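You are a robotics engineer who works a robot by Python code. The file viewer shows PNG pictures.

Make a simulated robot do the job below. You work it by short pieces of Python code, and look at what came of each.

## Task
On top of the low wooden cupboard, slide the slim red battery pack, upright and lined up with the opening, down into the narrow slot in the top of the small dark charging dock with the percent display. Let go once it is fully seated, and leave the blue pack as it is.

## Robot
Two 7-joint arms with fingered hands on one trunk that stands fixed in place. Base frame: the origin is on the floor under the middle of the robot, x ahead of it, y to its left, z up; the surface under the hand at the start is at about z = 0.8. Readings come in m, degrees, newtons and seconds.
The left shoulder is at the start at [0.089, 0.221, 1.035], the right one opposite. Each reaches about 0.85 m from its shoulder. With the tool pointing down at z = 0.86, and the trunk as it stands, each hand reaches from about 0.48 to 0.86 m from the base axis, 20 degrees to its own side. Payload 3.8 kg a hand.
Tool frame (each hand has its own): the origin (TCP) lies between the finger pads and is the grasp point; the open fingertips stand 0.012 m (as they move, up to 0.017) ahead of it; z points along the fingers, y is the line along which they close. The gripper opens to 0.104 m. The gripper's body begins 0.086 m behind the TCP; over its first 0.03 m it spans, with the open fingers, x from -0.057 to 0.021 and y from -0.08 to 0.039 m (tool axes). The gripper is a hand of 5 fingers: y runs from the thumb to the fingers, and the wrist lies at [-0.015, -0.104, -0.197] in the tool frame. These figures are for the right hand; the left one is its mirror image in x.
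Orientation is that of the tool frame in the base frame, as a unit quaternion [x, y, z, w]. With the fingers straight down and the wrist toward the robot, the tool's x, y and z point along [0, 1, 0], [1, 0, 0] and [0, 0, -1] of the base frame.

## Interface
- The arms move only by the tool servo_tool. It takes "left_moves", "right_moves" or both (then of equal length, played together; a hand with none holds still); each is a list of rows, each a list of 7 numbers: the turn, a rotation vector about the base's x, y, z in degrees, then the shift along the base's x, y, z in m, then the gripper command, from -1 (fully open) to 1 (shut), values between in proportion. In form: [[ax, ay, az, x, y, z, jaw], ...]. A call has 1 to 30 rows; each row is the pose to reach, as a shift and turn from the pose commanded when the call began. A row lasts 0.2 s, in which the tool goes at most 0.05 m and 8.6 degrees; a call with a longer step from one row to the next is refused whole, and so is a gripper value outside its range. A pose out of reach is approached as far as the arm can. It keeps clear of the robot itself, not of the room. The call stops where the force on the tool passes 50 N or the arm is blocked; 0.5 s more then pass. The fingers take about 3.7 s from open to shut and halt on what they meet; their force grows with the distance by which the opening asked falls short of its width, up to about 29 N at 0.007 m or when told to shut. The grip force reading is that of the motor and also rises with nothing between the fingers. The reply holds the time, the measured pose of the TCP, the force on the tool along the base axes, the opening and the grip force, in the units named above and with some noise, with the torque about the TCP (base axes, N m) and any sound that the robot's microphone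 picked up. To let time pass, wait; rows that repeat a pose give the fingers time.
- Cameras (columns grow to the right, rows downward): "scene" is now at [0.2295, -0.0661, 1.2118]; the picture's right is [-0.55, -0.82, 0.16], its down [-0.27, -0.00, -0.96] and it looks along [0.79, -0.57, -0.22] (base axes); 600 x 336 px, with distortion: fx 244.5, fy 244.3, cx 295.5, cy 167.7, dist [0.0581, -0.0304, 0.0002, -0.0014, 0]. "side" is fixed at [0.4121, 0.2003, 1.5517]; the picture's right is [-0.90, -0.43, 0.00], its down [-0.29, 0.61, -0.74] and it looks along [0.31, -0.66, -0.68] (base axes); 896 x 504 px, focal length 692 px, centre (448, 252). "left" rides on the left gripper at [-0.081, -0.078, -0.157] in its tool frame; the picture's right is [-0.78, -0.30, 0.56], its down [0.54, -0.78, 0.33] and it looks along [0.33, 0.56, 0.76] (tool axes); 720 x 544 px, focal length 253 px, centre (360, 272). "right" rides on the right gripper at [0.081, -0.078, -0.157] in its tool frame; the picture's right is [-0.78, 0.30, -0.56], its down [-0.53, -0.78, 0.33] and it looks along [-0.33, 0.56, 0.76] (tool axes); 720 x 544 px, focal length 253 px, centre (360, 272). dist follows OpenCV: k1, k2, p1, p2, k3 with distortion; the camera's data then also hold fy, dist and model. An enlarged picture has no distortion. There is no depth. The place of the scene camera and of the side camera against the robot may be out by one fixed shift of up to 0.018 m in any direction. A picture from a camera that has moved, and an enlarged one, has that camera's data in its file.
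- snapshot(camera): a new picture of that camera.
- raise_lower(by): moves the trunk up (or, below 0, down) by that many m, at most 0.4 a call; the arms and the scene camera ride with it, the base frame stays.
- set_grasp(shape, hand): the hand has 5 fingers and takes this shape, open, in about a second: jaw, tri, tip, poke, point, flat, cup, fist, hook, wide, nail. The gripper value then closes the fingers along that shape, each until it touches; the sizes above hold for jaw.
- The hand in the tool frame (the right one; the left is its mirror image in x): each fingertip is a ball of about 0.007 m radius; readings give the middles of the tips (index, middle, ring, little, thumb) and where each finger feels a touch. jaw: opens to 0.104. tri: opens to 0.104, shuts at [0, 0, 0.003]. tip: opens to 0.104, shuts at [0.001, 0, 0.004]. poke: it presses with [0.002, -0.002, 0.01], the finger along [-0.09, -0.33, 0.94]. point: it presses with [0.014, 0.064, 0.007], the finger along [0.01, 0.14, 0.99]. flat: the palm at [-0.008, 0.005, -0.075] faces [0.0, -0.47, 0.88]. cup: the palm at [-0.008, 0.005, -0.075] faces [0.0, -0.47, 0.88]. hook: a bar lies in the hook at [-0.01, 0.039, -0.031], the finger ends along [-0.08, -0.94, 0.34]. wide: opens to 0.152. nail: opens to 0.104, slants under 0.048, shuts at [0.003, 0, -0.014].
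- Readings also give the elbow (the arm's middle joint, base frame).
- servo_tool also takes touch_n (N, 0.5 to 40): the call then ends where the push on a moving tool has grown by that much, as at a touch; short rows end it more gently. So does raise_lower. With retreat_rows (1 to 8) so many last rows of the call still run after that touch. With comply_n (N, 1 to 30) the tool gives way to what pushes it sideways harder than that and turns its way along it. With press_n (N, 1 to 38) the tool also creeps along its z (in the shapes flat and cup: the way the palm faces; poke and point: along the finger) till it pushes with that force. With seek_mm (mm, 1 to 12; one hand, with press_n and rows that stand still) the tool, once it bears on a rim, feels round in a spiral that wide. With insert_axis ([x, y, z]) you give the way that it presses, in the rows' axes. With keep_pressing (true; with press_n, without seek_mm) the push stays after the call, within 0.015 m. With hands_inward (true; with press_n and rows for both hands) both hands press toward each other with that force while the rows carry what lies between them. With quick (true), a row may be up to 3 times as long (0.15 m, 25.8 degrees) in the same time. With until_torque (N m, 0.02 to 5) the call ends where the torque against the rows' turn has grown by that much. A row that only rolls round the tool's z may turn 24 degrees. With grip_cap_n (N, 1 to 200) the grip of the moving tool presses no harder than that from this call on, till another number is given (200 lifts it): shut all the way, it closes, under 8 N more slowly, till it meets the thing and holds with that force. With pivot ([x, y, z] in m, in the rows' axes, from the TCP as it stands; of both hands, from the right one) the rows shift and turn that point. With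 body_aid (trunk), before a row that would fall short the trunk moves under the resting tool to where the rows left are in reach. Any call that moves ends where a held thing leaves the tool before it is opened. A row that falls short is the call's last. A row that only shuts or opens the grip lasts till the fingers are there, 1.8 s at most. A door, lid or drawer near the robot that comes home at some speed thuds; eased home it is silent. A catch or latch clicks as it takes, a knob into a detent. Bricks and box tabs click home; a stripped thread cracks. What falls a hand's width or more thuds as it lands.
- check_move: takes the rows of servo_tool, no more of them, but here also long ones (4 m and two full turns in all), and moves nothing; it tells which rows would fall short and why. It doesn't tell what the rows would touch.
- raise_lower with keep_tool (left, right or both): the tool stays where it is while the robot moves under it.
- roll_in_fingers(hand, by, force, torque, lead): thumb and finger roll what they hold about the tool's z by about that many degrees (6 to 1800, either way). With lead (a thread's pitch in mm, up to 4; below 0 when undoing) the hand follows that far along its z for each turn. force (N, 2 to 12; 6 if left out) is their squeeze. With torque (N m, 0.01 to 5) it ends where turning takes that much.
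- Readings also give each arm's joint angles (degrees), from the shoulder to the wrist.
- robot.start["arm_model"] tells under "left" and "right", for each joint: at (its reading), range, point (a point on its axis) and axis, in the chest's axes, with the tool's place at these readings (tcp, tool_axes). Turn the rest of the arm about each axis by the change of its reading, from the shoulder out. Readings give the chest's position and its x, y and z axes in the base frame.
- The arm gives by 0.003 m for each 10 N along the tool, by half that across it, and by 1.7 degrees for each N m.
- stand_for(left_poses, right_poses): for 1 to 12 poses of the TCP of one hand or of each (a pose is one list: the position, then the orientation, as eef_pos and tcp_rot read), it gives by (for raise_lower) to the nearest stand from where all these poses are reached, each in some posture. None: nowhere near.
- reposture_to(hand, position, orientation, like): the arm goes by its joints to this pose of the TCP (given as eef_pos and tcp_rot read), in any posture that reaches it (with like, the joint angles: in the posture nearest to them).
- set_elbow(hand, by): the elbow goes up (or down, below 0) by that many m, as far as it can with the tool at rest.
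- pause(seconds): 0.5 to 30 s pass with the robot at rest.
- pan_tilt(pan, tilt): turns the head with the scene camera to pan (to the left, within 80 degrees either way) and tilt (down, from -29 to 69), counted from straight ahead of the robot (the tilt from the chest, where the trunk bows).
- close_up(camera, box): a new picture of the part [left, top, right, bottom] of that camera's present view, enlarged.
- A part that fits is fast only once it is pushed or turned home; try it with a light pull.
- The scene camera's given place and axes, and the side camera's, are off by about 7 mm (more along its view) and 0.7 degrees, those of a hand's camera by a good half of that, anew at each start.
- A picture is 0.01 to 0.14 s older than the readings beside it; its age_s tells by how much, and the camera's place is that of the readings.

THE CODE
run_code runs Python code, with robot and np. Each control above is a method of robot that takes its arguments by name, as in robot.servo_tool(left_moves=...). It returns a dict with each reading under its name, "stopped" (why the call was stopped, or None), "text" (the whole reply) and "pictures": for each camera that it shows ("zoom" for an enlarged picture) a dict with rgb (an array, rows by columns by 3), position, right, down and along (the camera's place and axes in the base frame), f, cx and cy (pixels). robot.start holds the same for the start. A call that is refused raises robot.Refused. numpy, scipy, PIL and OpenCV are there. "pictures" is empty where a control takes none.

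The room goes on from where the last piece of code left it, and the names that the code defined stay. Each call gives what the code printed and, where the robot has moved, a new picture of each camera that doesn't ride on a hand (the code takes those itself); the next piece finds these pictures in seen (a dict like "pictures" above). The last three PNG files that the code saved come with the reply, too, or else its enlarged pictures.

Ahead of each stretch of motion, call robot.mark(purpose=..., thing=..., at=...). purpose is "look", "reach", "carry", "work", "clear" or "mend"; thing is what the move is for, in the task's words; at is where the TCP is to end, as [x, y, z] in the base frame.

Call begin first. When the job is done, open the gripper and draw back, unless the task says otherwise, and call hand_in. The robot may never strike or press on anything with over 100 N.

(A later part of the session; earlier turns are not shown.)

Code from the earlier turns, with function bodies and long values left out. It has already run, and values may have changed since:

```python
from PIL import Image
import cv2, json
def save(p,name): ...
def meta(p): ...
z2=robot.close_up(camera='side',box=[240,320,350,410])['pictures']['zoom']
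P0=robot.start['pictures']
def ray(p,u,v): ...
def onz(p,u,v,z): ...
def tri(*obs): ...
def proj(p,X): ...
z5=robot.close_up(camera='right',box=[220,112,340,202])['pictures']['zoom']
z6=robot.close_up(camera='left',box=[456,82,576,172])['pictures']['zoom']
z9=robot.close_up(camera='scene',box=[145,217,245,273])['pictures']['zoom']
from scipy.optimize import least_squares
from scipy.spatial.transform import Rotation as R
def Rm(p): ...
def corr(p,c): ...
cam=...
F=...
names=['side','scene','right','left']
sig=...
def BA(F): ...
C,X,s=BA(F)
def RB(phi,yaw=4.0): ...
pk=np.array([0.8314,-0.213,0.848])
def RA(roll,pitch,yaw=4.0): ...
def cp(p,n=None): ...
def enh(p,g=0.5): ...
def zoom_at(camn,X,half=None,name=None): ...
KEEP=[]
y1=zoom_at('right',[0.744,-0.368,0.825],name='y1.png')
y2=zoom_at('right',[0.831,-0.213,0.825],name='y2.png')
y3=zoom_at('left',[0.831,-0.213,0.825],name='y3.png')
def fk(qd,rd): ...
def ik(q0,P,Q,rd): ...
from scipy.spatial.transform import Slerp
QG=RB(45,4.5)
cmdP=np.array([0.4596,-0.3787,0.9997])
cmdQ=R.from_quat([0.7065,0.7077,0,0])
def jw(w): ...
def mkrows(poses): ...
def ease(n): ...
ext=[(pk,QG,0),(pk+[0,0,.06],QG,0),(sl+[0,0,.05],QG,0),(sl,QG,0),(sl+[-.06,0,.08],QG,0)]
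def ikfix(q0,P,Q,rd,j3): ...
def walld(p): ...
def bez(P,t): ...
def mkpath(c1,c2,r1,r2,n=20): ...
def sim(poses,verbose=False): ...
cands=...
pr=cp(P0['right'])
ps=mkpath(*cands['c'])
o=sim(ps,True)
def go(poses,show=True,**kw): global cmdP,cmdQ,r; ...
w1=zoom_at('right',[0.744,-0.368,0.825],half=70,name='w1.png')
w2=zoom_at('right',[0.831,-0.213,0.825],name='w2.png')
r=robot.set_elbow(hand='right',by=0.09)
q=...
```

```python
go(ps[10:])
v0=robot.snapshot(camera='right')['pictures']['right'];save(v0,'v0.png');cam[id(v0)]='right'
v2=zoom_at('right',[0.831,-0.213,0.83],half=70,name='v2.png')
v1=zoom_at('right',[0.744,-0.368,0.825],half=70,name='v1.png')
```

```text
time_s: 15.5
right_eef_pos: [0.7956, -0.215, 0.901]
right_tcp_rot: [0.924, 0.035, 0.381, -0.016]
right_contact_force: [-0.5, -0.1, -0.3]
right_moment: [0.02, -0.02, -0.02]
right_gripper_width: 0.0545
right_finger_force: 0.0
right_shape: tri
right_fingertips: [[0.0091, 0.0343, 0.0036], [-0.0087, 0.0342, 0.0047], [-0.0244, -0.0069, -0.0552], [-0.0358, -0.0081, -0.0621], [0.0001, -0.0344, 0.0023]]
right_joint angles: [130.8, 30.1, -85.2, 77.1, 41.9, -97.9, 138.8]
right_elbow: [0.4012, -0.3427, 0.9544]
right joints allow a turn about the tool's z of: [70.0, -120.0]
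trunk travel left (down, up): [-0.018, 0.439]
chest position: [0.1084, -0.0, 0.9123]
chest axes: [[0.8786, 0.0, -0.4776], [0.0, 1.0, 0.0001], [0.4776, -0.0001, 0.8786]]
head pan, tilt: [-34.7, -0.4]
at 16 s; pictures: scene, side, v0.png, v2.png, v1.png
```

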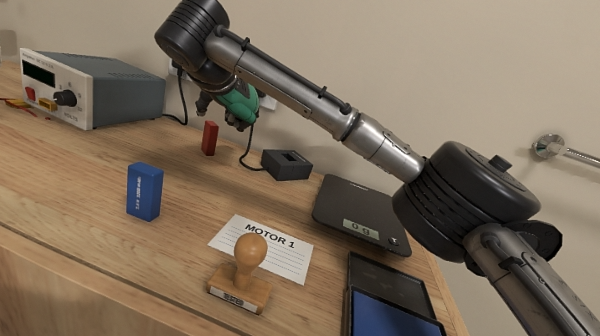

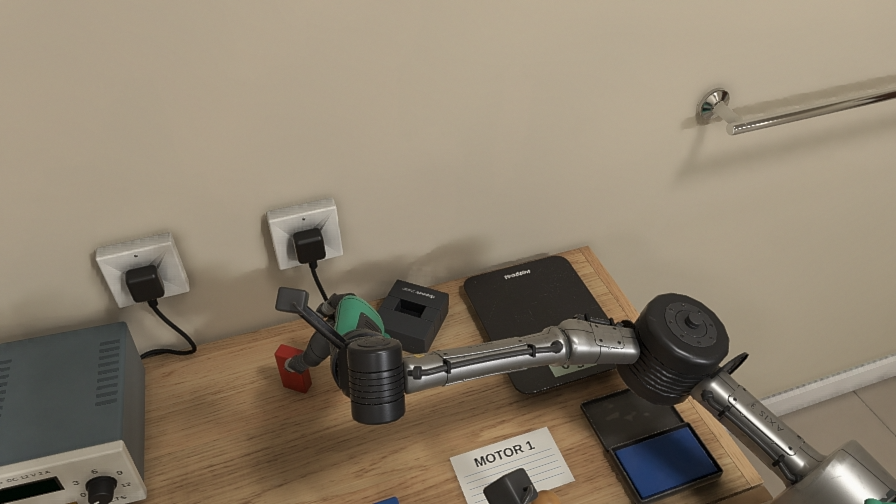

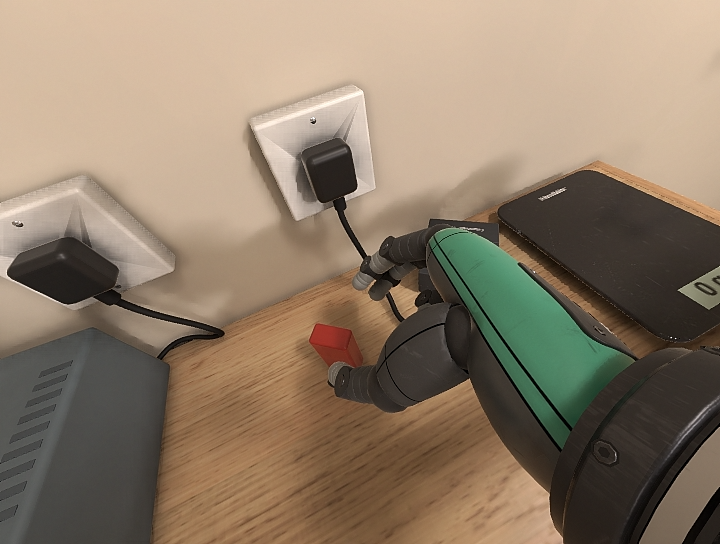

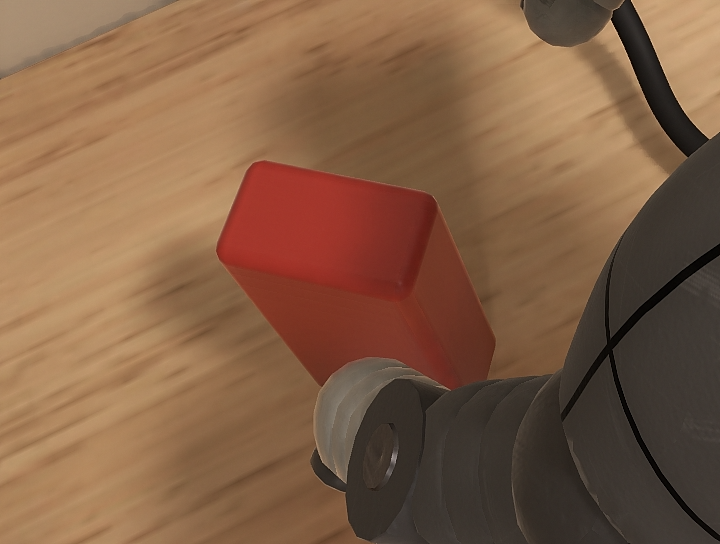

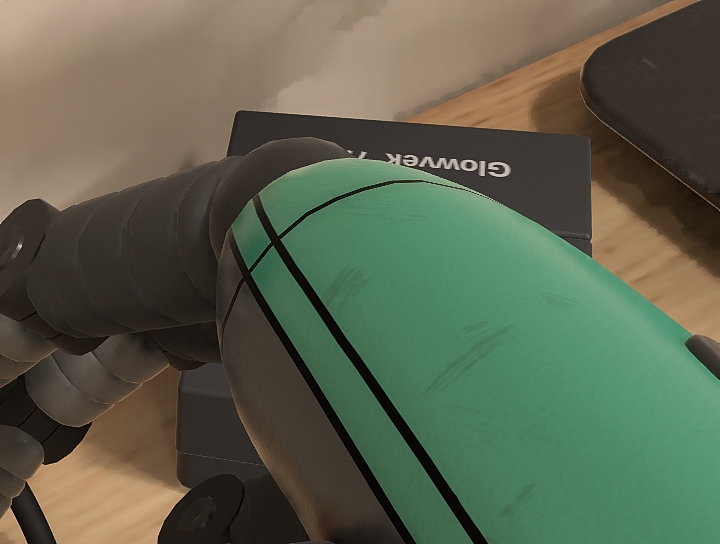

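```python
v3=zoom_at('right',X['scr1'],name='v3.png'); v4=zoom_at('right',X['scr2'],name='v4.png')
def redcontour(p,step=6,thr=None):
    im=cv2.GaussianBlur(p['rgb'].astype(np.float32),(0,0),0.8)
    sc=(im[...,0]-im[...,1])/(im[...,0]+im[...,1]+10)-0.8*(im[...,1]-im[...,2])/(im[...,0]+im[...,1]+10)
    m=(sc>(thr or 0.13)).astype(np.uint8)
    m=cv2.morphologyEx(m,cv2.MORPH_OPEN,np.ones((3,3)))
    cs,_=cv2.findContours(m,cv2.RETR_EXTERNAL,cv2.CHAIN_APPROX_NONE)
    c=max(cs,key=cv2.contourArea)[:,0,:].astype(float)
    return c[::step]+0.5
tiles=[]
for p in [z2,z5,z6,y2,y3,w2,v2,z9]:
    c=redcontour(p);im=p['rgb'].copy()
    for u,v in c: cv2.circle(im,(int(u),int(v)),2,(0,255,0),-1)
    cx,cy=c.mean(0).astype(int);im=cv2.copyMakeBorder(im,300,300,300,300,0)
    tiles.append(im[cy+80:cy+520,cx+140:cx+460])
Image.fromarray(np.vstack([np.hstack(tiles[:4]),np.hstack(tiles[4:])])).save('t.png')
```

```text
at 16 s; pictures: v3.png, v4.png, t.png
```

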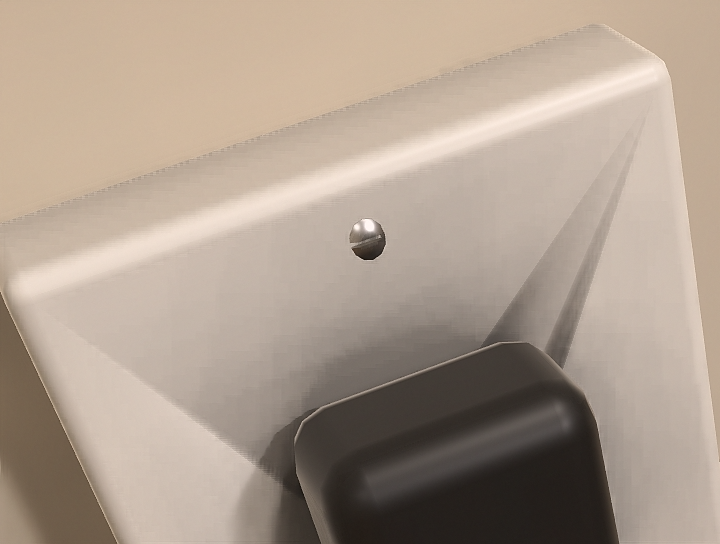

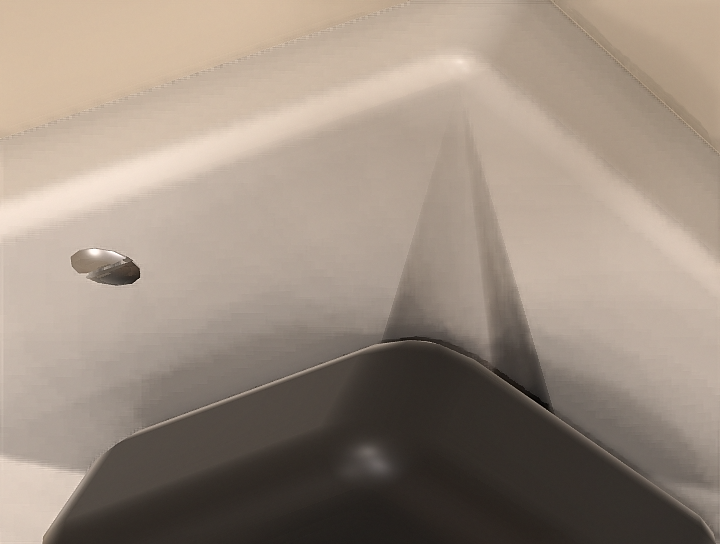

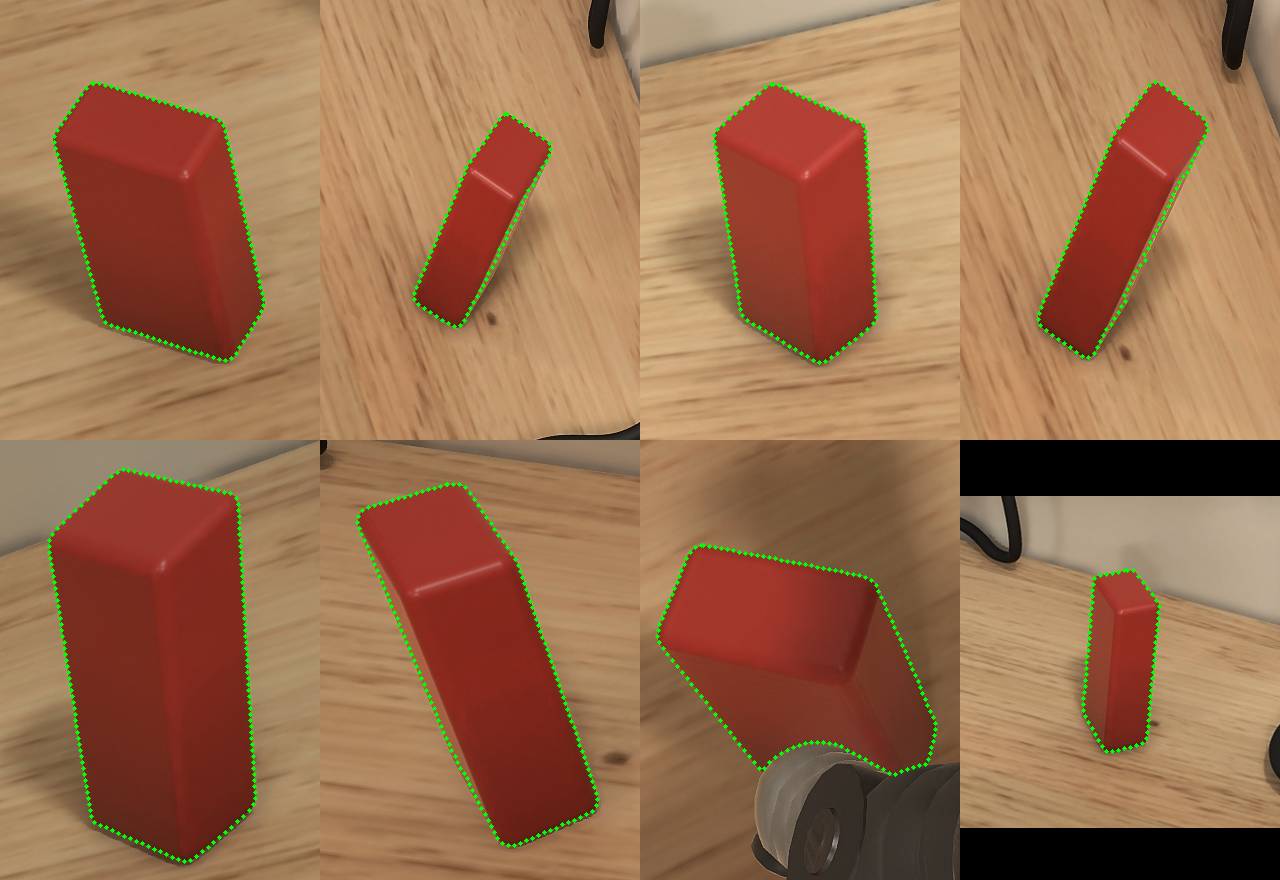

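```python
F2={k:list(v) for k,v in F.items() if k[0]!='p' and k[:4]!='sock' and k!='cab'}
add={'A':[(y1,507,255),(w1,398,143),(v1,238,111)],'B':[(y1,452,429),(w1,575,276),(v1,590,138)],'C':[(y1,197,256),(w1,302,427)],'D':[(y1,278,84),(w1,129,254)],
's1':[(y1,412,233),(w1,346,211)],'s2':[(y1,378,320),(w1,436,287)],'s3':[(y1,315,278),(w1,368,322)],'s4':[(y1,351,190),(w1,280,244)],
'e1':[(y1,426,196),(w1,308,180)],'e2':[(y1,363,366),(w1,484,326)],'e3':[(y1,297,321),(w1,414,365)],'e4':[(y1,366,151),(w1,240,209)],
'knot':[(y2,361.5,380),(w2,461,367)],'scr1':[(v3,367.5,240)],'scr2':[(v4,105,267)]}
for k in add: F2[k]+=add[k]
from scipy.spatial import ConvexHull
SG=np.array([[a,b,c] for a in(-1,1) for b in(-1,1) for c in(-1,1)])
def silres(p,pts,cen,Rb,half,rad):
    o=p['position'];a=cen-o;D=np.linalg.norm(a);a=a/D;e1=np.cross(a,[0.1,0.2,1]);e1/=np.linalg.norm(e1);e2=np.cross(a,e1)
    V=(SG*(half-rad))@Rb.T+cen-o;dv=V@a;V2=np.c_[V@e1,V@e2]/dv[:,None]
    d=p['along']+np.outer((pts[:,0]-p['cx'])/p['f'],p['right'])+np.outer((pts[:,1]-p['cy'])/p['f'],p['down'])
    U=np.c_[d@e1,d@e2]/(d@a)[:,None]
    h=ConvexHull(V2).vertices;A=V2[h];B=np.roll(A,-1,0);da=dv[h];db=np.roll(da,-1)
    E=B-A;W=U[:,None]-A[None];t=np.clip((W*E).sum(2)/(E*E).sum(1),0,1)
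    dist=np.linalg.norm(W-t[...,None]*E,axis=2)/((1-t)/da+t/db)
    inside=((E[None,:,0]*W[...,1]-E[None,:,1]*W[...,0])>0).all(1)
    return np.where(inside,-1,1)*dist.min(1)-rad
SIL=[(p,redcontour(p,12)) for p in [z2,z5,z6,y2,y3,w2,v2,z9]]
SIL[6]=(v2,SIL[6][1][~((SIL[6][1][:,1]>350)&(SIL[6][1][:,0]>315)&(SIL[6][1][:,0]<488))])
def vk(p): return (cam[id(p)],)+tuple(np.round(p['position'],2))
def BA2():
    keys=list(F2);views=sorted({vk(o[0]) for k in keys for o in F2[k]}|{vk(p) for p,_ in SIL});nv=len(views)
    x0=np.concatenate([np.concatenate([C[n] for n in names]),np.zeros(6*nv),[.8314,-.213,.826,.07,.018,.0095,.035,.002]]+[X[k] for k in keys])
    o1=24+6*nv
    def res(x):
        Cc={n:x[6*i:6*i+6] for i,n in enumerate(names)};Vv={k:x[24+6*i:30+6*i] for i,k in enumerate(views)}
        rr=[Cc[n]/sig[n] for n in names]+[Vv[k]/([.0004]*3+[.001]*3) for k in views];cache={}
        def g(p):
            if id(p) not in cache: cache[id(p)]=corr(p,Cc[cam[id(p)]]+Vv[vk(p)])
            return cache[id(p)]
        b=x[o1:o1+8];XX=x[o1+8:].reshape(-1,3)
        for j,k in enumerate(keys):
            for p,u,v in F2[k]: rr.append((proj(g(p),XX[j])-[u,v])/1.5)
        rr.append((XX[:12,2]-XX[:12,2].mean())/.0003)
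        rr.append([(XX[keys.index('knot'),2]-(b[2]-b[6]))/.0003,(XX[keys.index('scr1'),2]-XX[keys.index('scr2'),2])/.0005])
        for p,pts in SIL:
            e=silres(g(p),pts,b[:3],R.from_euler('z',b[3]).as_matrix(),b[4:7],b[7])/.0003
            rr.append(0.6*np.sign(e)*np.sqrt(np.log1p(e*e)))
        return np.concatenate(rr)
    s=least_squares(res,x0,x_scale=0.01,max_nfev=40)
    cov=np.linalg.inv(s.jac.T@s.jac)
    return {n:s.x[6*i:6*i+6] for i,n in enumerate(names)},s.x[o1:o1+8],dict(zip(keys,s.x[o1+8:].reshape(-1,3))),s,np.sqrt(np.diag(cov))[o1:o1+8]
C2,box,X2,s,sd=BA2()
print(np.sqrt(np.mean(s.fun**2)))
for n in names: print(n,C2[n][:3],np.degrees(C2[n][3:]))
print('pack',box[:3],np.degrees(box[3]),2*box[4:7],box[7],sd)
for k in X2: print(k,X2[k])
slot=np.mean([X2[k] for k in ['s1','s2','s3','s4']],0);print('slot',slot)
for a,b in [('A','B'),('D','C'),('e1','e2'),('e4','e3')]:
    d=X2[a]-X2[b];print(np.degrees(np.arctan2(d[1],d[0])))
```

```text
0.3696155602344265
side [-0.0027  0.0012  0.0135] [-0.3377 -0.045   0.0812]
scene [-0.0012  0.0047 -0.0044] [ 0.4169 -0.0982 -0.2973]
right [-0.0004 -0.0015  0.0091] [0.1279 0.1023 0.5387]
left [-0.0034  0.0008 -0.0038] [ 0.0352  0.1211 -0.3581]
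pack [ 0.8274 -0.211   0.8344] 6.06208675153739 [0.0345 0.0184 0.0699] 0.0026863358354430504 [0.0011 0.0009 0.0018 0.0045 0.0001 0.0001 0.0002 0.0003]
A [ 0.7828 -0.4051  0.8383]
B [ 0.7039 -0.4105  0.8383]
C [ 0.6977 -0.322   0.8382]
D [ 0.7764 -0.3162  0.8383]
s1 [ 0.7615 -0.3734  0.8383]
s2 [ 0.7212 -0.376   0.8384]
s3 [ 0.7194 -0.3538  0.8384]
s4 [ 0.7594 -0.3509  0.8383]
e1 [ 0.7802 -0.3723  0.8382]
e2 [ 0.702  -0.3778  0.8384]
e3 [ 0.7004 -0.355   0.8384]
e4 [ 0.7786 -0.3493  0.8382]
knot [ 0.8271 -0.2276  0.7994]
scr1 [ 0.8559 -0.316   0.9933]
scr2 [ 0.9941 -0.1776  0.9934]
slot [ 0.7404 -0.3635  0.8383]
3.887825203225795
4.188656044146126
4.044196302720396
4.1614659817719275
at 16 s; pictures: none, as the robot has not moved
```

```python
C=C2
cmdP=np.array(r['right_eef_pos'])
QP=RB(45,6.1)
gp=np.array([box[0],box[1],box[2]+box[6]-0.013])+R.from_euler('z',6.1,degrees=True).apply([-0.0025,0,0]);print(gp)
robot.mark(purpose='reach',thing='slim red battery pack',at=list(map(float,gp)))
s_=Slerp([0,1],R.concatenate([cmdQ,QP]))
poses=[(bez([cmdP,gp+[-0.008,0,0.022],gp],t),s_(t),jw(0.055-0.015*t)) for t in ease(6)]
print(robot.check_move(right_moves=mkrows(poses+[(gp+[0,0,.06],QP,0)]))['text'].split('\n')[0])
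go(poses)
g1=zoom_at('right',gp,half=80,name='g1.png')
im=g1['rgb'].copy();Qm=R.from_quat(r['right_tcp_rot']);Pm=np.array(r['right_eef_pos'])
for t in r['right_fingertips']:
    u,v=proj(cp(g1),Pm+Qm.apply(t));cv2.circle(im,(int(u),int(v)),4,(0,255,0),-1)
Image.fromarray(im).save('g1.png')
g2=zoom_at('left',gp,half=90,name='g2.png')
g3=zoom_at('scene',gp,name='g3.png')
```

```text
[ 0.8249 -0.2112  0.8564]
every row is in reach
time_s: 17.5
right_eef_pos: [0.8259, -0.211, 0.8553]
right_tcp_rot: [0.923, 0.049, 0.38, -0.021]
right_contact_force: [0.0, -0.4, 0.5]
right_moment: [0.03, 0.0, 0.02]
right_gripper_width: 0.0393
right_finger_force: 0.1
right_shape: tri
right_fingertips: [[0.0093, 0.027, 0.0039], [-0.0093, 0.0282, 0.0043], [-0.0244, -0.0069, -0.0552], [-0.0358, -0.0081, -0.0621], [0.0, -0.028, 0.0029]]
right_joint angles: [127.0, 27.5, -87.8, 71.4, 40.1, -90.7, 139.4]
right_elbow: [0.4145, -0.328, 0.9335]
right joints allow a turn about the tool's z of: [60.0, -210.0]
trunk travel left (down, up): [-0.018, 0.439]
chest position: [0.1085, 0.0001, 0.9126]
chest axes: [[0.8787, 0.0, -0.4774], [0.0, 1.0, 0.0], [0.4774, 0.0, 0.8787]]
head pan, tilt: [-34.7, -0.4]
at 18 s; pictures: scene, side, g1.png, g2.png, g3.png
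```

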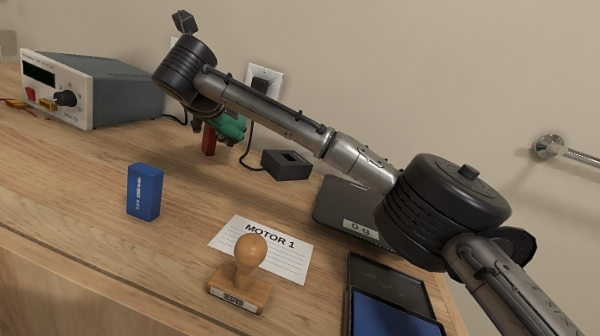

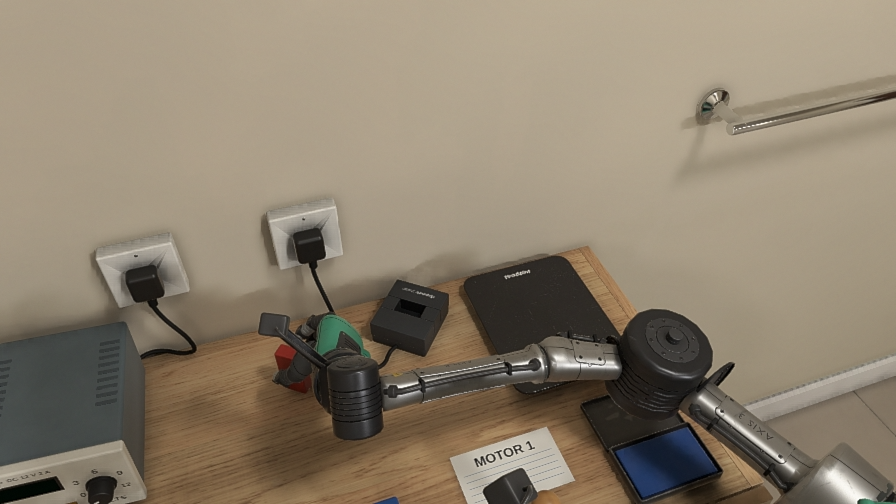

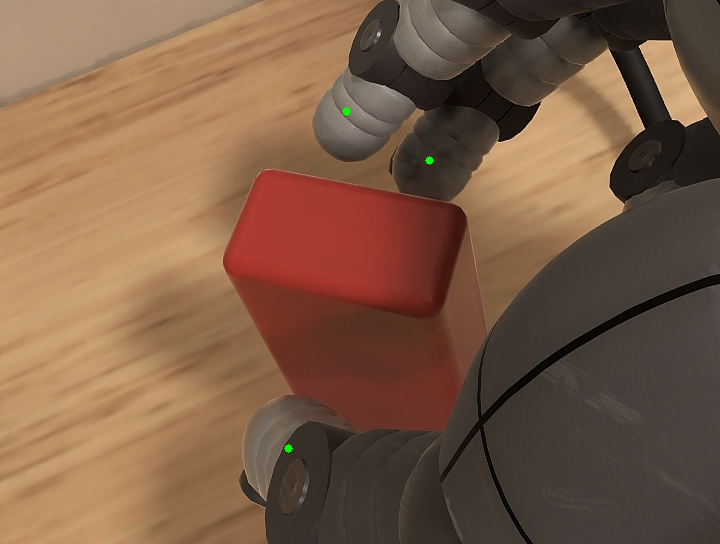

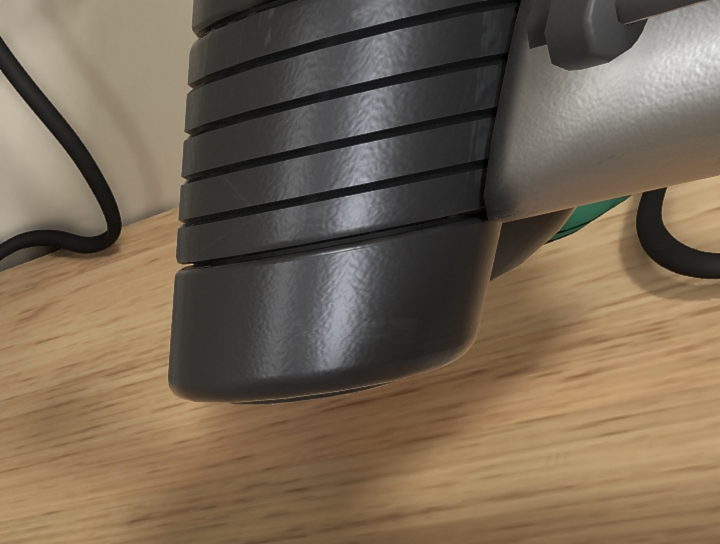

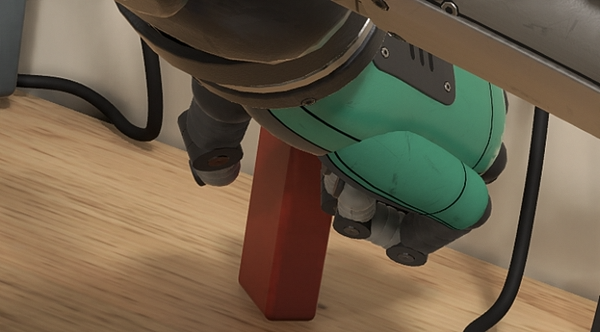

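```python
HALF=box[4:7];RAD=box[7]
def fitpack(obs,cen0,R0,sp=.005,sr=.1):
    def res(x):
        out=[x[:3]/sp,x[3:]/sr]
        for p,pts in obs:
            e=silres(cp(p),pts,cen0+x[:3],(R.from_rotvec(x[3:])*R0).as_matrix(),HALF,RAD)/.0004
            out.append(0.6*np.sign(e)*np.sqrt(np.log1p(e*e)))
        return np.concatenate(out)
    s=least_squares(res,np.zeros(6),x_scale=[.001]*3+[.02]*3)
    return cen0+s.x[:3],R.from_rotvec(s.x[3:])*R0
def drawbox(p,cen,Rb,im=None,col=(0,255,0),half=None):
    im=p['rgb'].copy() if im is None else im
    V=proj(cp(p),Rb.apply(SG*(HALF if half is None else half))+cen)
    for i in range(8):
        for j in range(i):
            if (SG[i]!=SG[j]).sum()==1: cv2.line(im,tuple(np.round(V[i]).astype(int)),tuple(np.round(V[j]).astype(int)),col,1,cv2.LINE_AA)
    return im
Rp0=R.from_euler('z',box[3])
c0,R0=fitpack([(g1,redcontour(g1)),(g3,redcontour(g3))],box[:3],Rp0,sr=.002);print(c0,R0.as_euler('xyz',degrees=True))
assert np.linalg.norm((c0-box[:3])[:2])<.002
go([(cmdP,cmdQ,jw(0.022)),(cmdP,cmdQ,1.0)],grip_cap_n=18)
h1=zoom_at('right',gp,half=80);h3=zoom_at('scene',gp);h4=zoom_at('side',gp-[0,0,.02])
c1,R1=fitpack([(p,redcontour(p)) for p in (h1,h3,h4)],box[:3],Rp0);print(c1,R1.as_euler('xyz',degrees=True))
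for n,p in [('h1',h1),('h3',h3),('h4',h4)]: Image.fromarray(drawbox(p,c1,R1)).save(n+'.png')
```

```text
[ 0.828 -0.213  0.83 ] [-0.021  -0.037   6.0454]
Traceback (most recent call last):
  File "code23", line 21, in <module>
    assert np.linalg.norm((c0-box[:3])[:2])<.002
           ^^^^^^^^^^^^^^^^^^^^^^^^^^^^^^^^^^^^^
AssertionError
at 18 s; pictures: none, as the robot has not moved
```

```python
for n,p in [('g1',g1),('g3',g3)]:
    im=drawbox(p,box[:3],Rp0); im=drawbox(p,c0,R0,im,(0,128,255))
    for u,v in redcontour(p): cv2.circle(im,(int(u),int(v)),1,(255,255,0),-1)
    Image.fromarray(im).resize((im.shape[1]*2,im.shape[0]*2)).save(n+'.png')
```

```text
at 18 s; pictures: g1.png, g3.png
```

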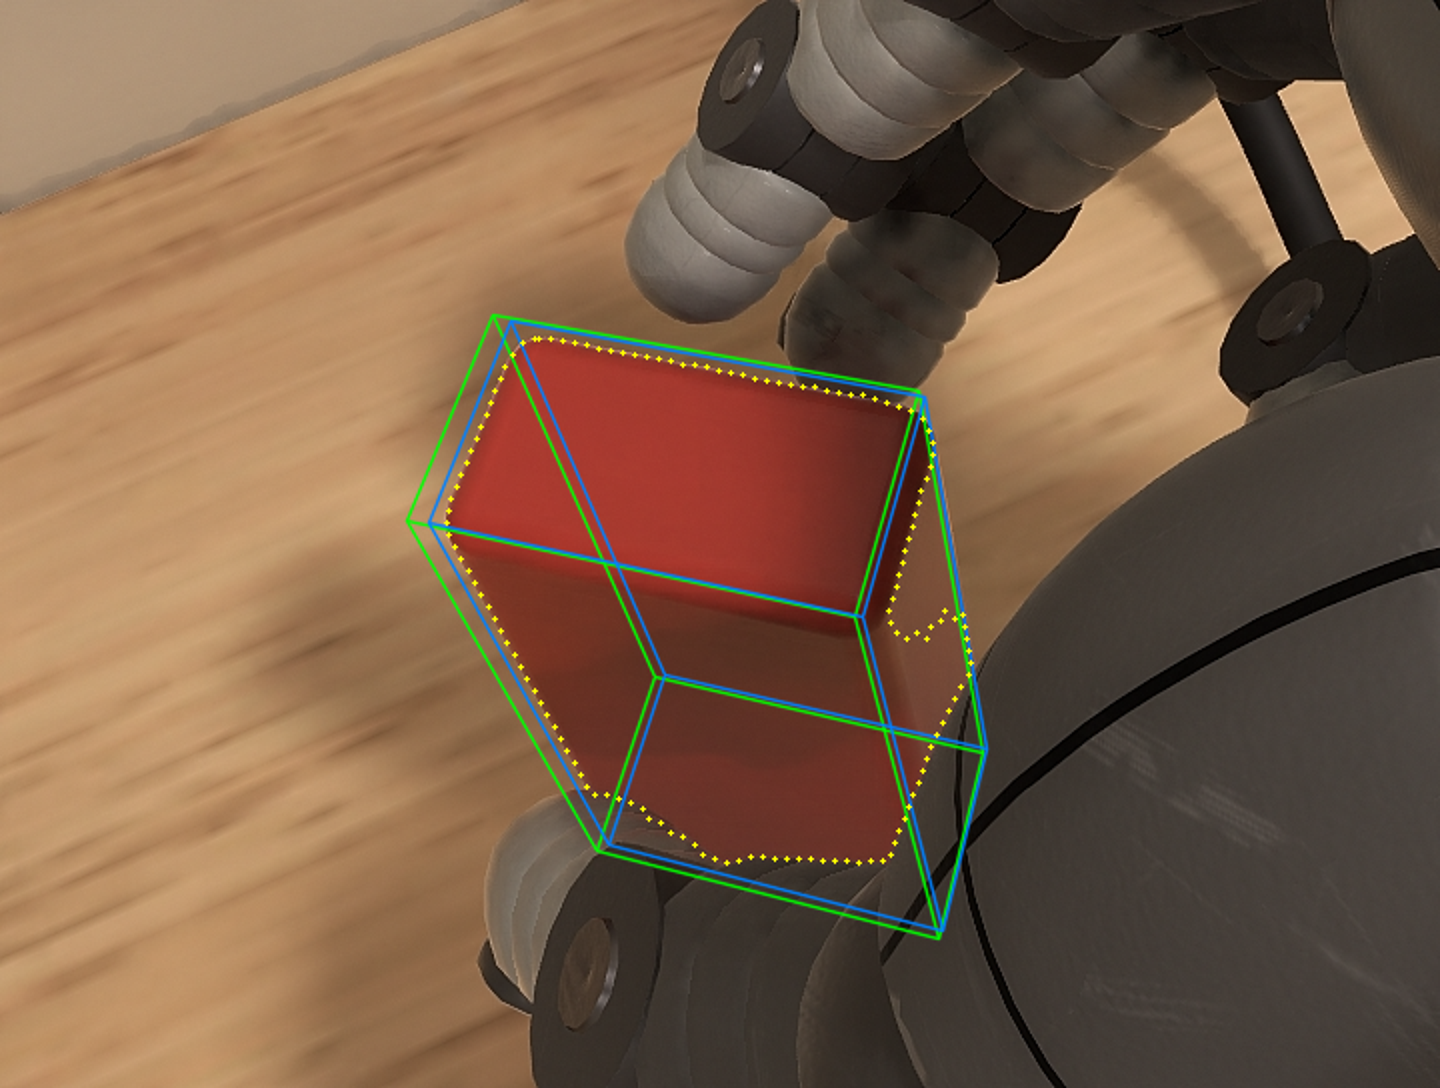

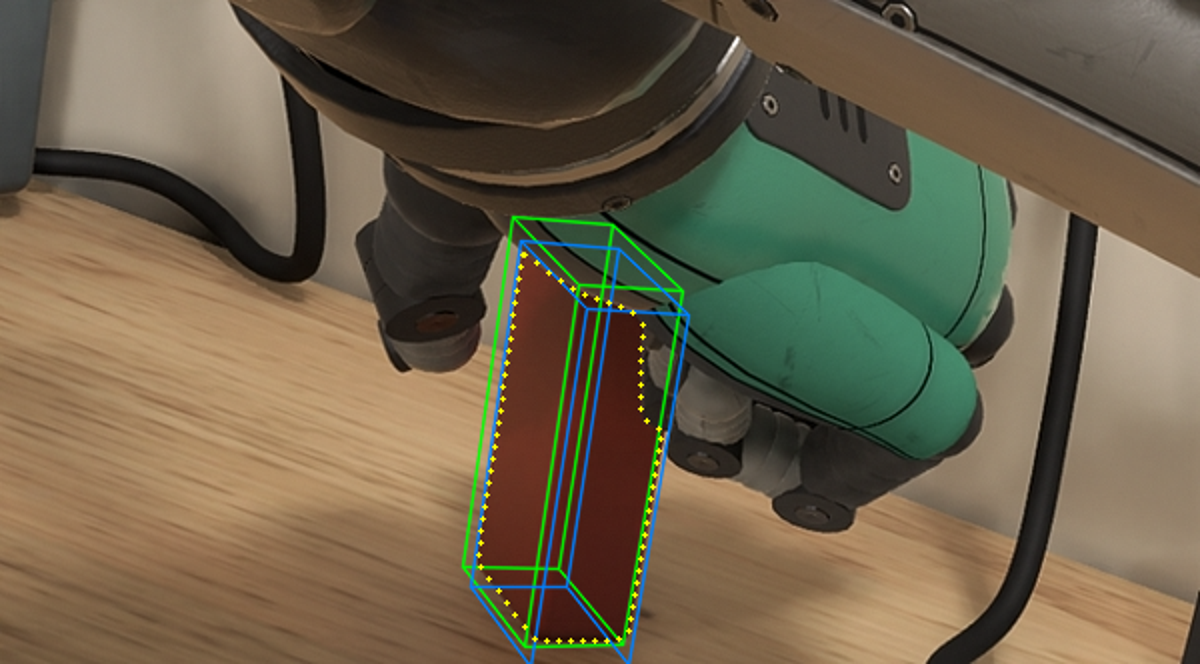

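```python
print([proj(cp(g3),Pm+Qm.apply(t))*2 for t in r['right_fingertips']])
P=cmdP+[0,-0.0006,0]
go([(P,cmdQ,jw(0.023)),(P,cmdQ,jw(0.022)),(P,cmdQ,1.0)],grip_cap_n=18)
h1=zoom_at('right',gp,half=80);h3=zoom_at('scene',gp-[0,0,.02]);h4=zoom_at('side',gp-[0,0,.02])
for n,p in [('h1',h1),('h3',h3),('h4',h4)]: Image.fromarray(drawbox(p,box[:3],Rp0)).save(n+'.png')
```

```text
[array([713.1588, 301.5877]), array([733.9129, 394.0932]), array([685.3471, 325.5491]), array([705.2118, 372.6881]), array([423.2988, 326.1742])]
time_s: 19.4
right_eef_pos: [0.8239, -0.2117, 0.8563]
right_tcp_rot: [0.923, 0.049, 0.381, -0.021]
right_contact_force: [-1.1, 0.6, 0.7]
right_mean force: [-0.05, -0.1, 0.14]
right_moment: [0.0, -0.01, 0.02]
right_gripper_width: 0.0177
right_finger_force: 18.0
right_shape: tri
right_fingertips: [[0.0082, 0.0149, 0.0034], [-0.009, 0.0155, 0.003], [-0.0238, -0.0065, -0.062], [-0.0361, -0.0071, -0.067], [0.0002, -0.014, 0.0015]]
right_touch: [[0.009, 0.0098, 0.0026], [-0.0089, 0.0105, 0.003], -, -, [-0.0003, -0.009, 0.002]]
right_joint angles: [127.1, 27.7, -87.8, 71.7, 40.1, -90.9, 139.5]
right_elbow: [0.4154, -0.3324, 0.9376]
right joints allow a turn about the tool's z of: [60.0, -210.0]
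trunk travel left (down, up): [-0.018, 0.439]
chest position: [0.1084, 0.0001, 0.9126]
chest axes: [[0.8787, 0.0, -0.4773], [0.0, 1.0, 0.0], [0.4773, 0.0, 0.8787]]
head pan, tilt: [-34.7, -0.4]
at 19 s; pictures: scene, side, h1.png, h3.png, h4.png
```

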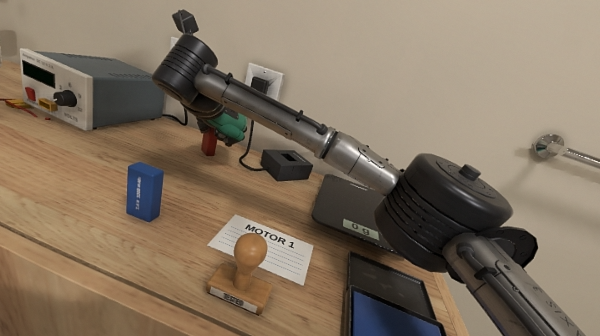

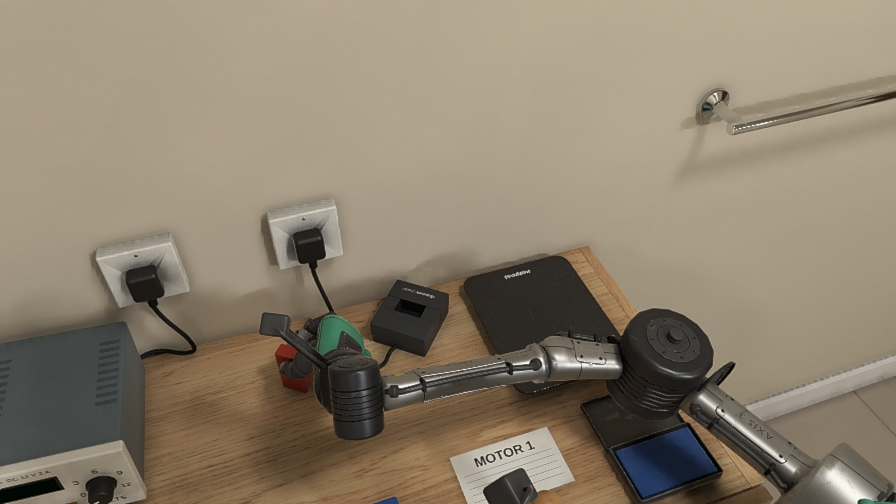

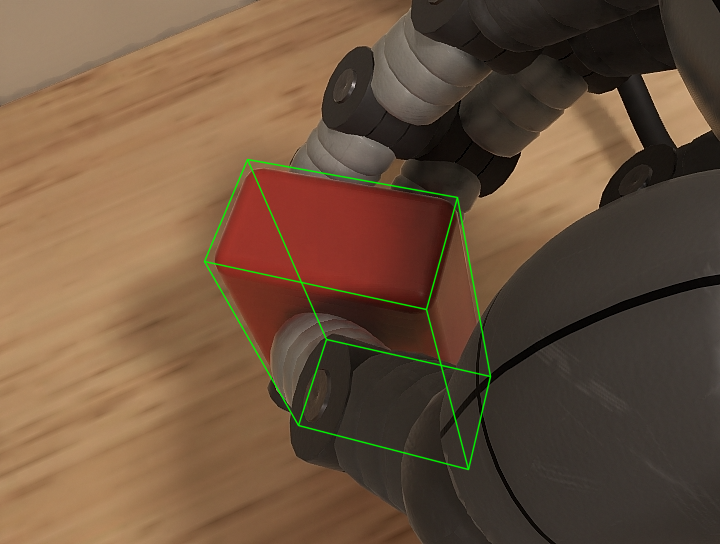

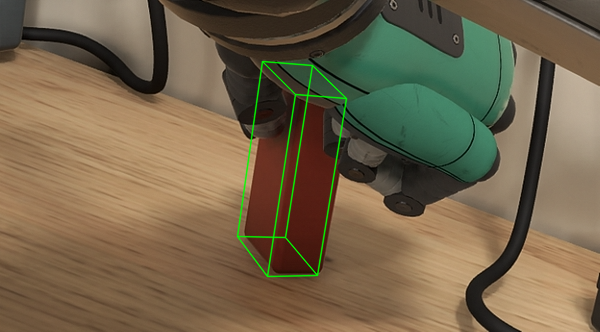

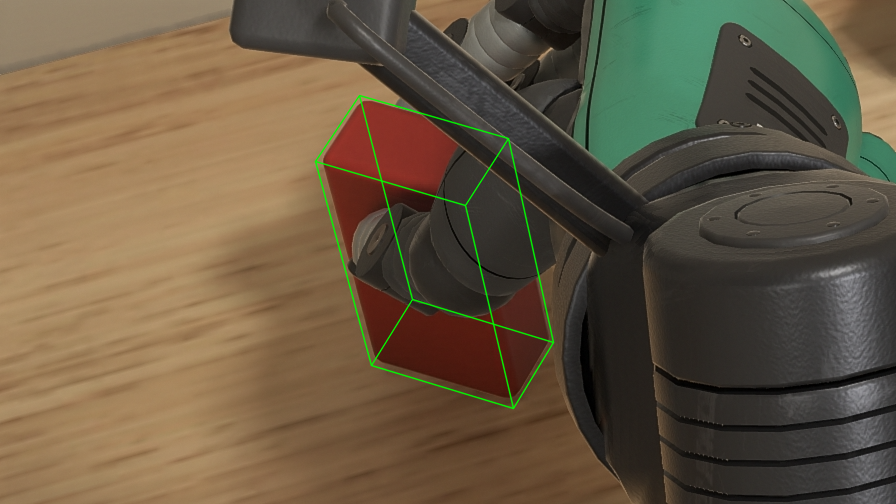

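```python
QS=RB(45,4.07)
Pg=np.array([0.8246,-0.2117,0.856]);Qg=R.from_quat(r['right_tcp_rot'])
cmdP=Pg.copy()
hov=np.r_[slot[:2],slot[2]+0.0566+0.011]+R.from_euler('z',4.07,degrees=True).apply([-0.0026,0.0008,0]);print(hov)
ctrl=[cmdP,cmdP+[0,0,0.075],[0.755,-0.25,0.935],hov+[0,0,0.03],hov]
s_=Slerp([0,1],R.concatenate([cmdQ,QS]))
poses=[(bez(ctrl,t),s_(t),1.0) for t in ease(13)]
for p in poses: print(p[0])
ck=robot.check_move(right_moves=mkrows(poses))['text'].split('\n')[0];print(ck)
assert 'every row' in ck
robot.mark(purpose='carry',thing='slim red battery pack',at=list(map(float,hov)))
go(poses)
tg=slot+[0,0,0.025]
k1=zoom_at('right',tg,half=90,name='k1.png');k3=zoom_at('scene',tg,name='k3.png');k4=zoom_at('side',tg,name='k4.png')
```

```text
[ 0.7377 -0.3629  0.9059]
[ 0.8238 -0.2122  0.8689]
[ 0.8205 -0.2144  0.8832]
[ 0.8139 -0.2196  0.8974]
[ 0.804  -0.229   0.9098]
[ 0.7915 -0.2434  0.9193]
[ 0.778  -0.2624  0.9256]
[ 0.7651 -0.2847  0.9286]
[ 0.7544 -0.3079  0.9286]
[ 0.7466 -0.3289  0.9262]
[ 0.7416 -0.3454  0.922 ]
[ 0.739  -0.3562  0.9167]
[ 0.7379 -0.3616  0.911 ]
[ 0.7377 -0.3629  0.9059]
every row is in reach
time_s: 22.5
right_eef_pos: [0.7387, -0.3634, 0.9042]
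right_tcp_rot: [0.923, 0.034, 0.382, -0.014]
right_contact_force: [-0.3, 0.5, -1.0]
right_moment: [-0.01, 0.0, -0.01]
right_gripper_width: 0.0176
right_finger_force: 18.0
right_shape: tri
right_fingertips: [[0.0082, 0.0149, 0.0034], [-0.009, 0.0155, 0.003], [-0.0252, -0.0039, -0.0664], [-0.0377, -0.0053, -0.0704], [0.0002, -0.014, 0.0015]]
right_touch: [[0.0092, 0.0098, 0.0025], [-0.009, 0.0104, 0.0031], -, -, [-0.0005, -0.0089, 0.0024]]
right_joint angles: [131.7, 57.0, -83.9, 95.4, 44.0, -93.4, 131.6]
right_elbow: [0.3217, -0.4514, 0.9377]
right joints allow a turn about the tool's z of: [70.0, -90.0]
trunk travel left (down, up): [-0.018, 0.439]
chest position: [0.1087, -0.0, 0.9121]
chest axes: [[0.8783, 0.0, -0.4782], [0.0, 1.0, 0.0001], [0.4782, -0.0001, 0.8783]]
head pan, tilt: [-34.7, -0.4]
at 23 s; pictures: scene, side, k1.png, k3.png, k4.png
```

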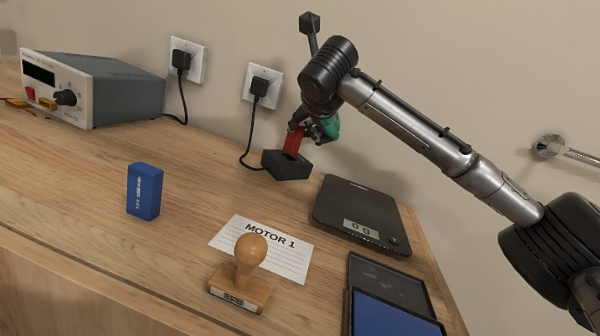

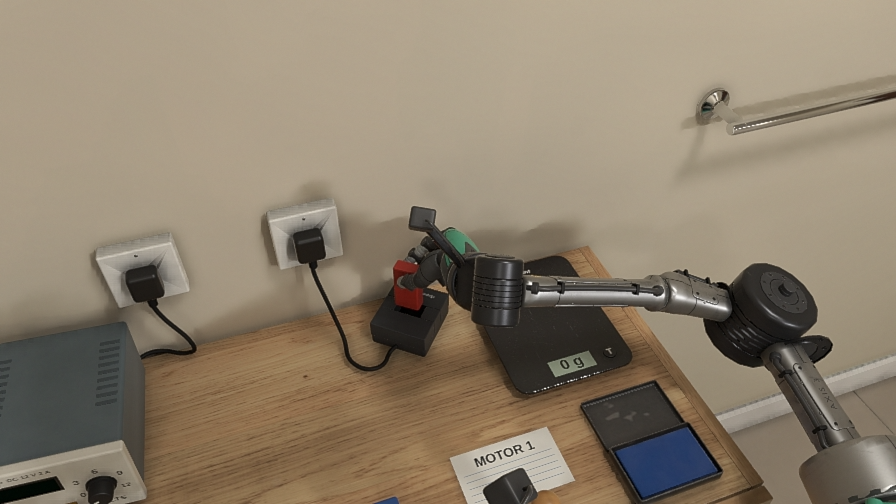

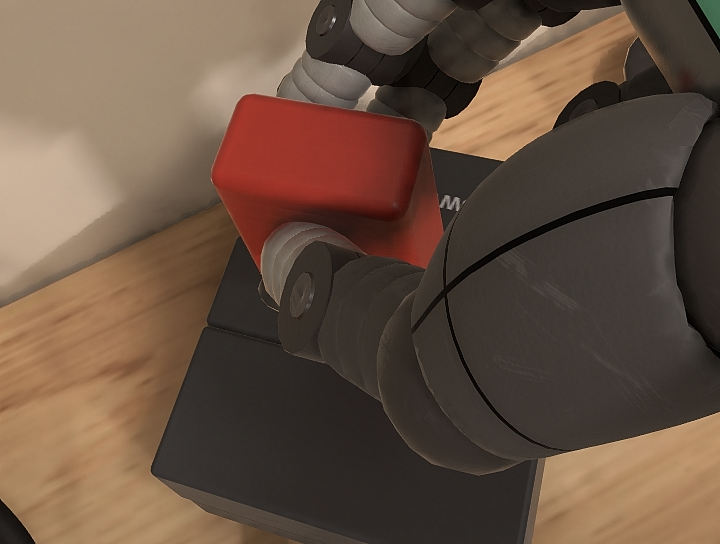

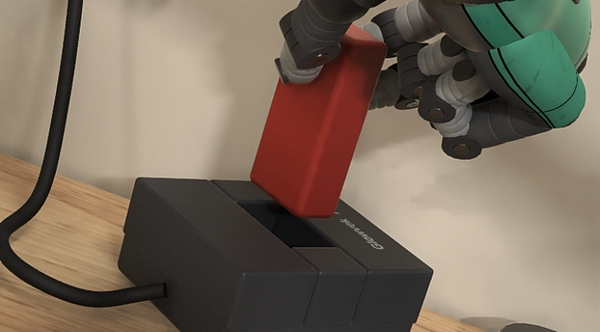

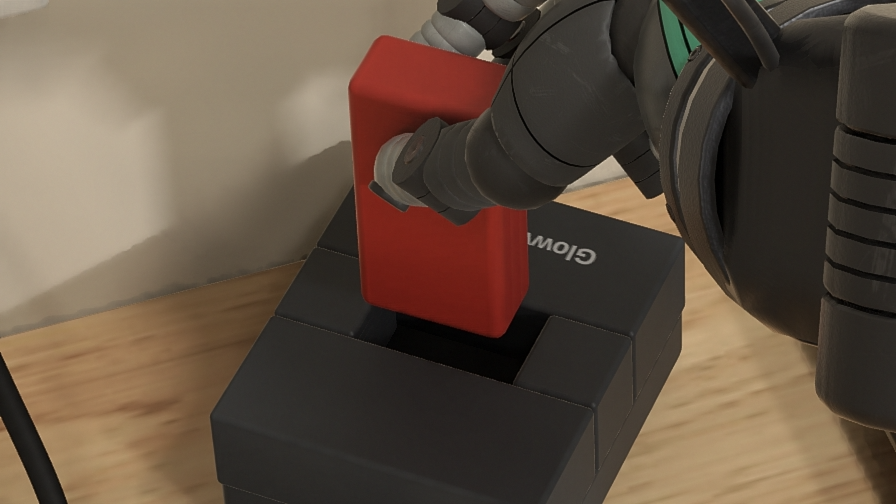

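```python
def reg(p,obs):
    d=np.array([np.array(uv)-proj(cp(p),X2[k]) for k,uv in obs.items()]);print(d.round(1).tolist())
    q=dict(p);q['cx']+=d[:,0].mean();q['cy']+=d[:,1].mean();cam[id(q)]=cam[id(p)];KEEP.append(q);return q
k4r=reg(k4,{'B':(684,238),'C':(545,503),'D':(211,416),'s2':(551,315),'s3':(513,384),'e2':(633,336),'e3':(594,407),'e4':(275,314),'e1':(317,247)})
k3r=reg(k3,{'D':(136,178),'C':(243,274),'B':(433,270),'e3':(319,271),'e2':(369,270),'s3':(292,248),'e4':(210,180)})
k1r=reg(k1,{'D':(151,470),'e4':(206,326)})
def hullpts(p):
    c=redcontour(p,1);h=cv2.convexHull(c.astype(np.float32))
    return np.array([x for x in c if cv2.pointPolygonTest(h,(float(x[0]),float(x[1])),True)<2.0])[::5]
Pm=np.array(r['right_eef_pos']);Qm=R.from_quat(r['right_tcp_rot'])
ce=Pm+(Qm*Qg.inv()).apply(box[:3]-Pg);Re=Qm*Qg.inv()*Rp0;print('expected',ce,Re.as_euler('xyz',degrees=True))
Rs=R.from_euler('z',4.07,degrees=True)
for views in [(k3r,k4r),(k1r,k3r,k4r)]:
    c2,R2=fitpack([(p,hullpts(p)) for p in views],ce,Re)
    bot=c2+R2.apply([0,0,-HALF[2]])
    print(c2,(Rs.inv()*R2).as_euler('xyz',degrees=True),'bottom rel slot',Rs.inv().apply(bot-slot))
for n,p in [('k1',k1r),('k3',k3r),('k4',k4r)]:
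    Image.fromarray(drawbox(p,slot-[0,0,.01],Rs,drawbox(p,c2,R2),(0,160,255),np.array([.02,.0112,.01]))).save(n+'.png')
```

```text
[[-1.2, -1.7], [7.2, -11.9], [-0.6, -0.4], [-1.4, -0.0], [-2.4, 0.1], [1.5, -0.4], [0.4, -0.4], [-0.8, -0.6], [-1.5, 0.7]]
[[5.0, 0.4], [6.3, 1.1], [5.5, 0.4], [6.9, 0.0], [7.9, -0.1], [7.9, 0.9], [6.4, -0.1]]
[[3.5, 2.7], [2.2, 5.5]]
expected [ 0.7416 -0.3628  0.8826] [-0.0893 -0.1015  4.1667]
[ 0.7412 -0.3633  0.8821] [1.4767 0.4393 1.614 ] bottom rel slot [0.0006 0.0011 0.0089]
[ 0.7411 -0.3633  0.8822] [1.6268 0.2755 1.5673] bottom rel slot [0.0006 0.0012 0.009 ]
at 23 s; pictures: k1.png, k3.png, k4.png
```

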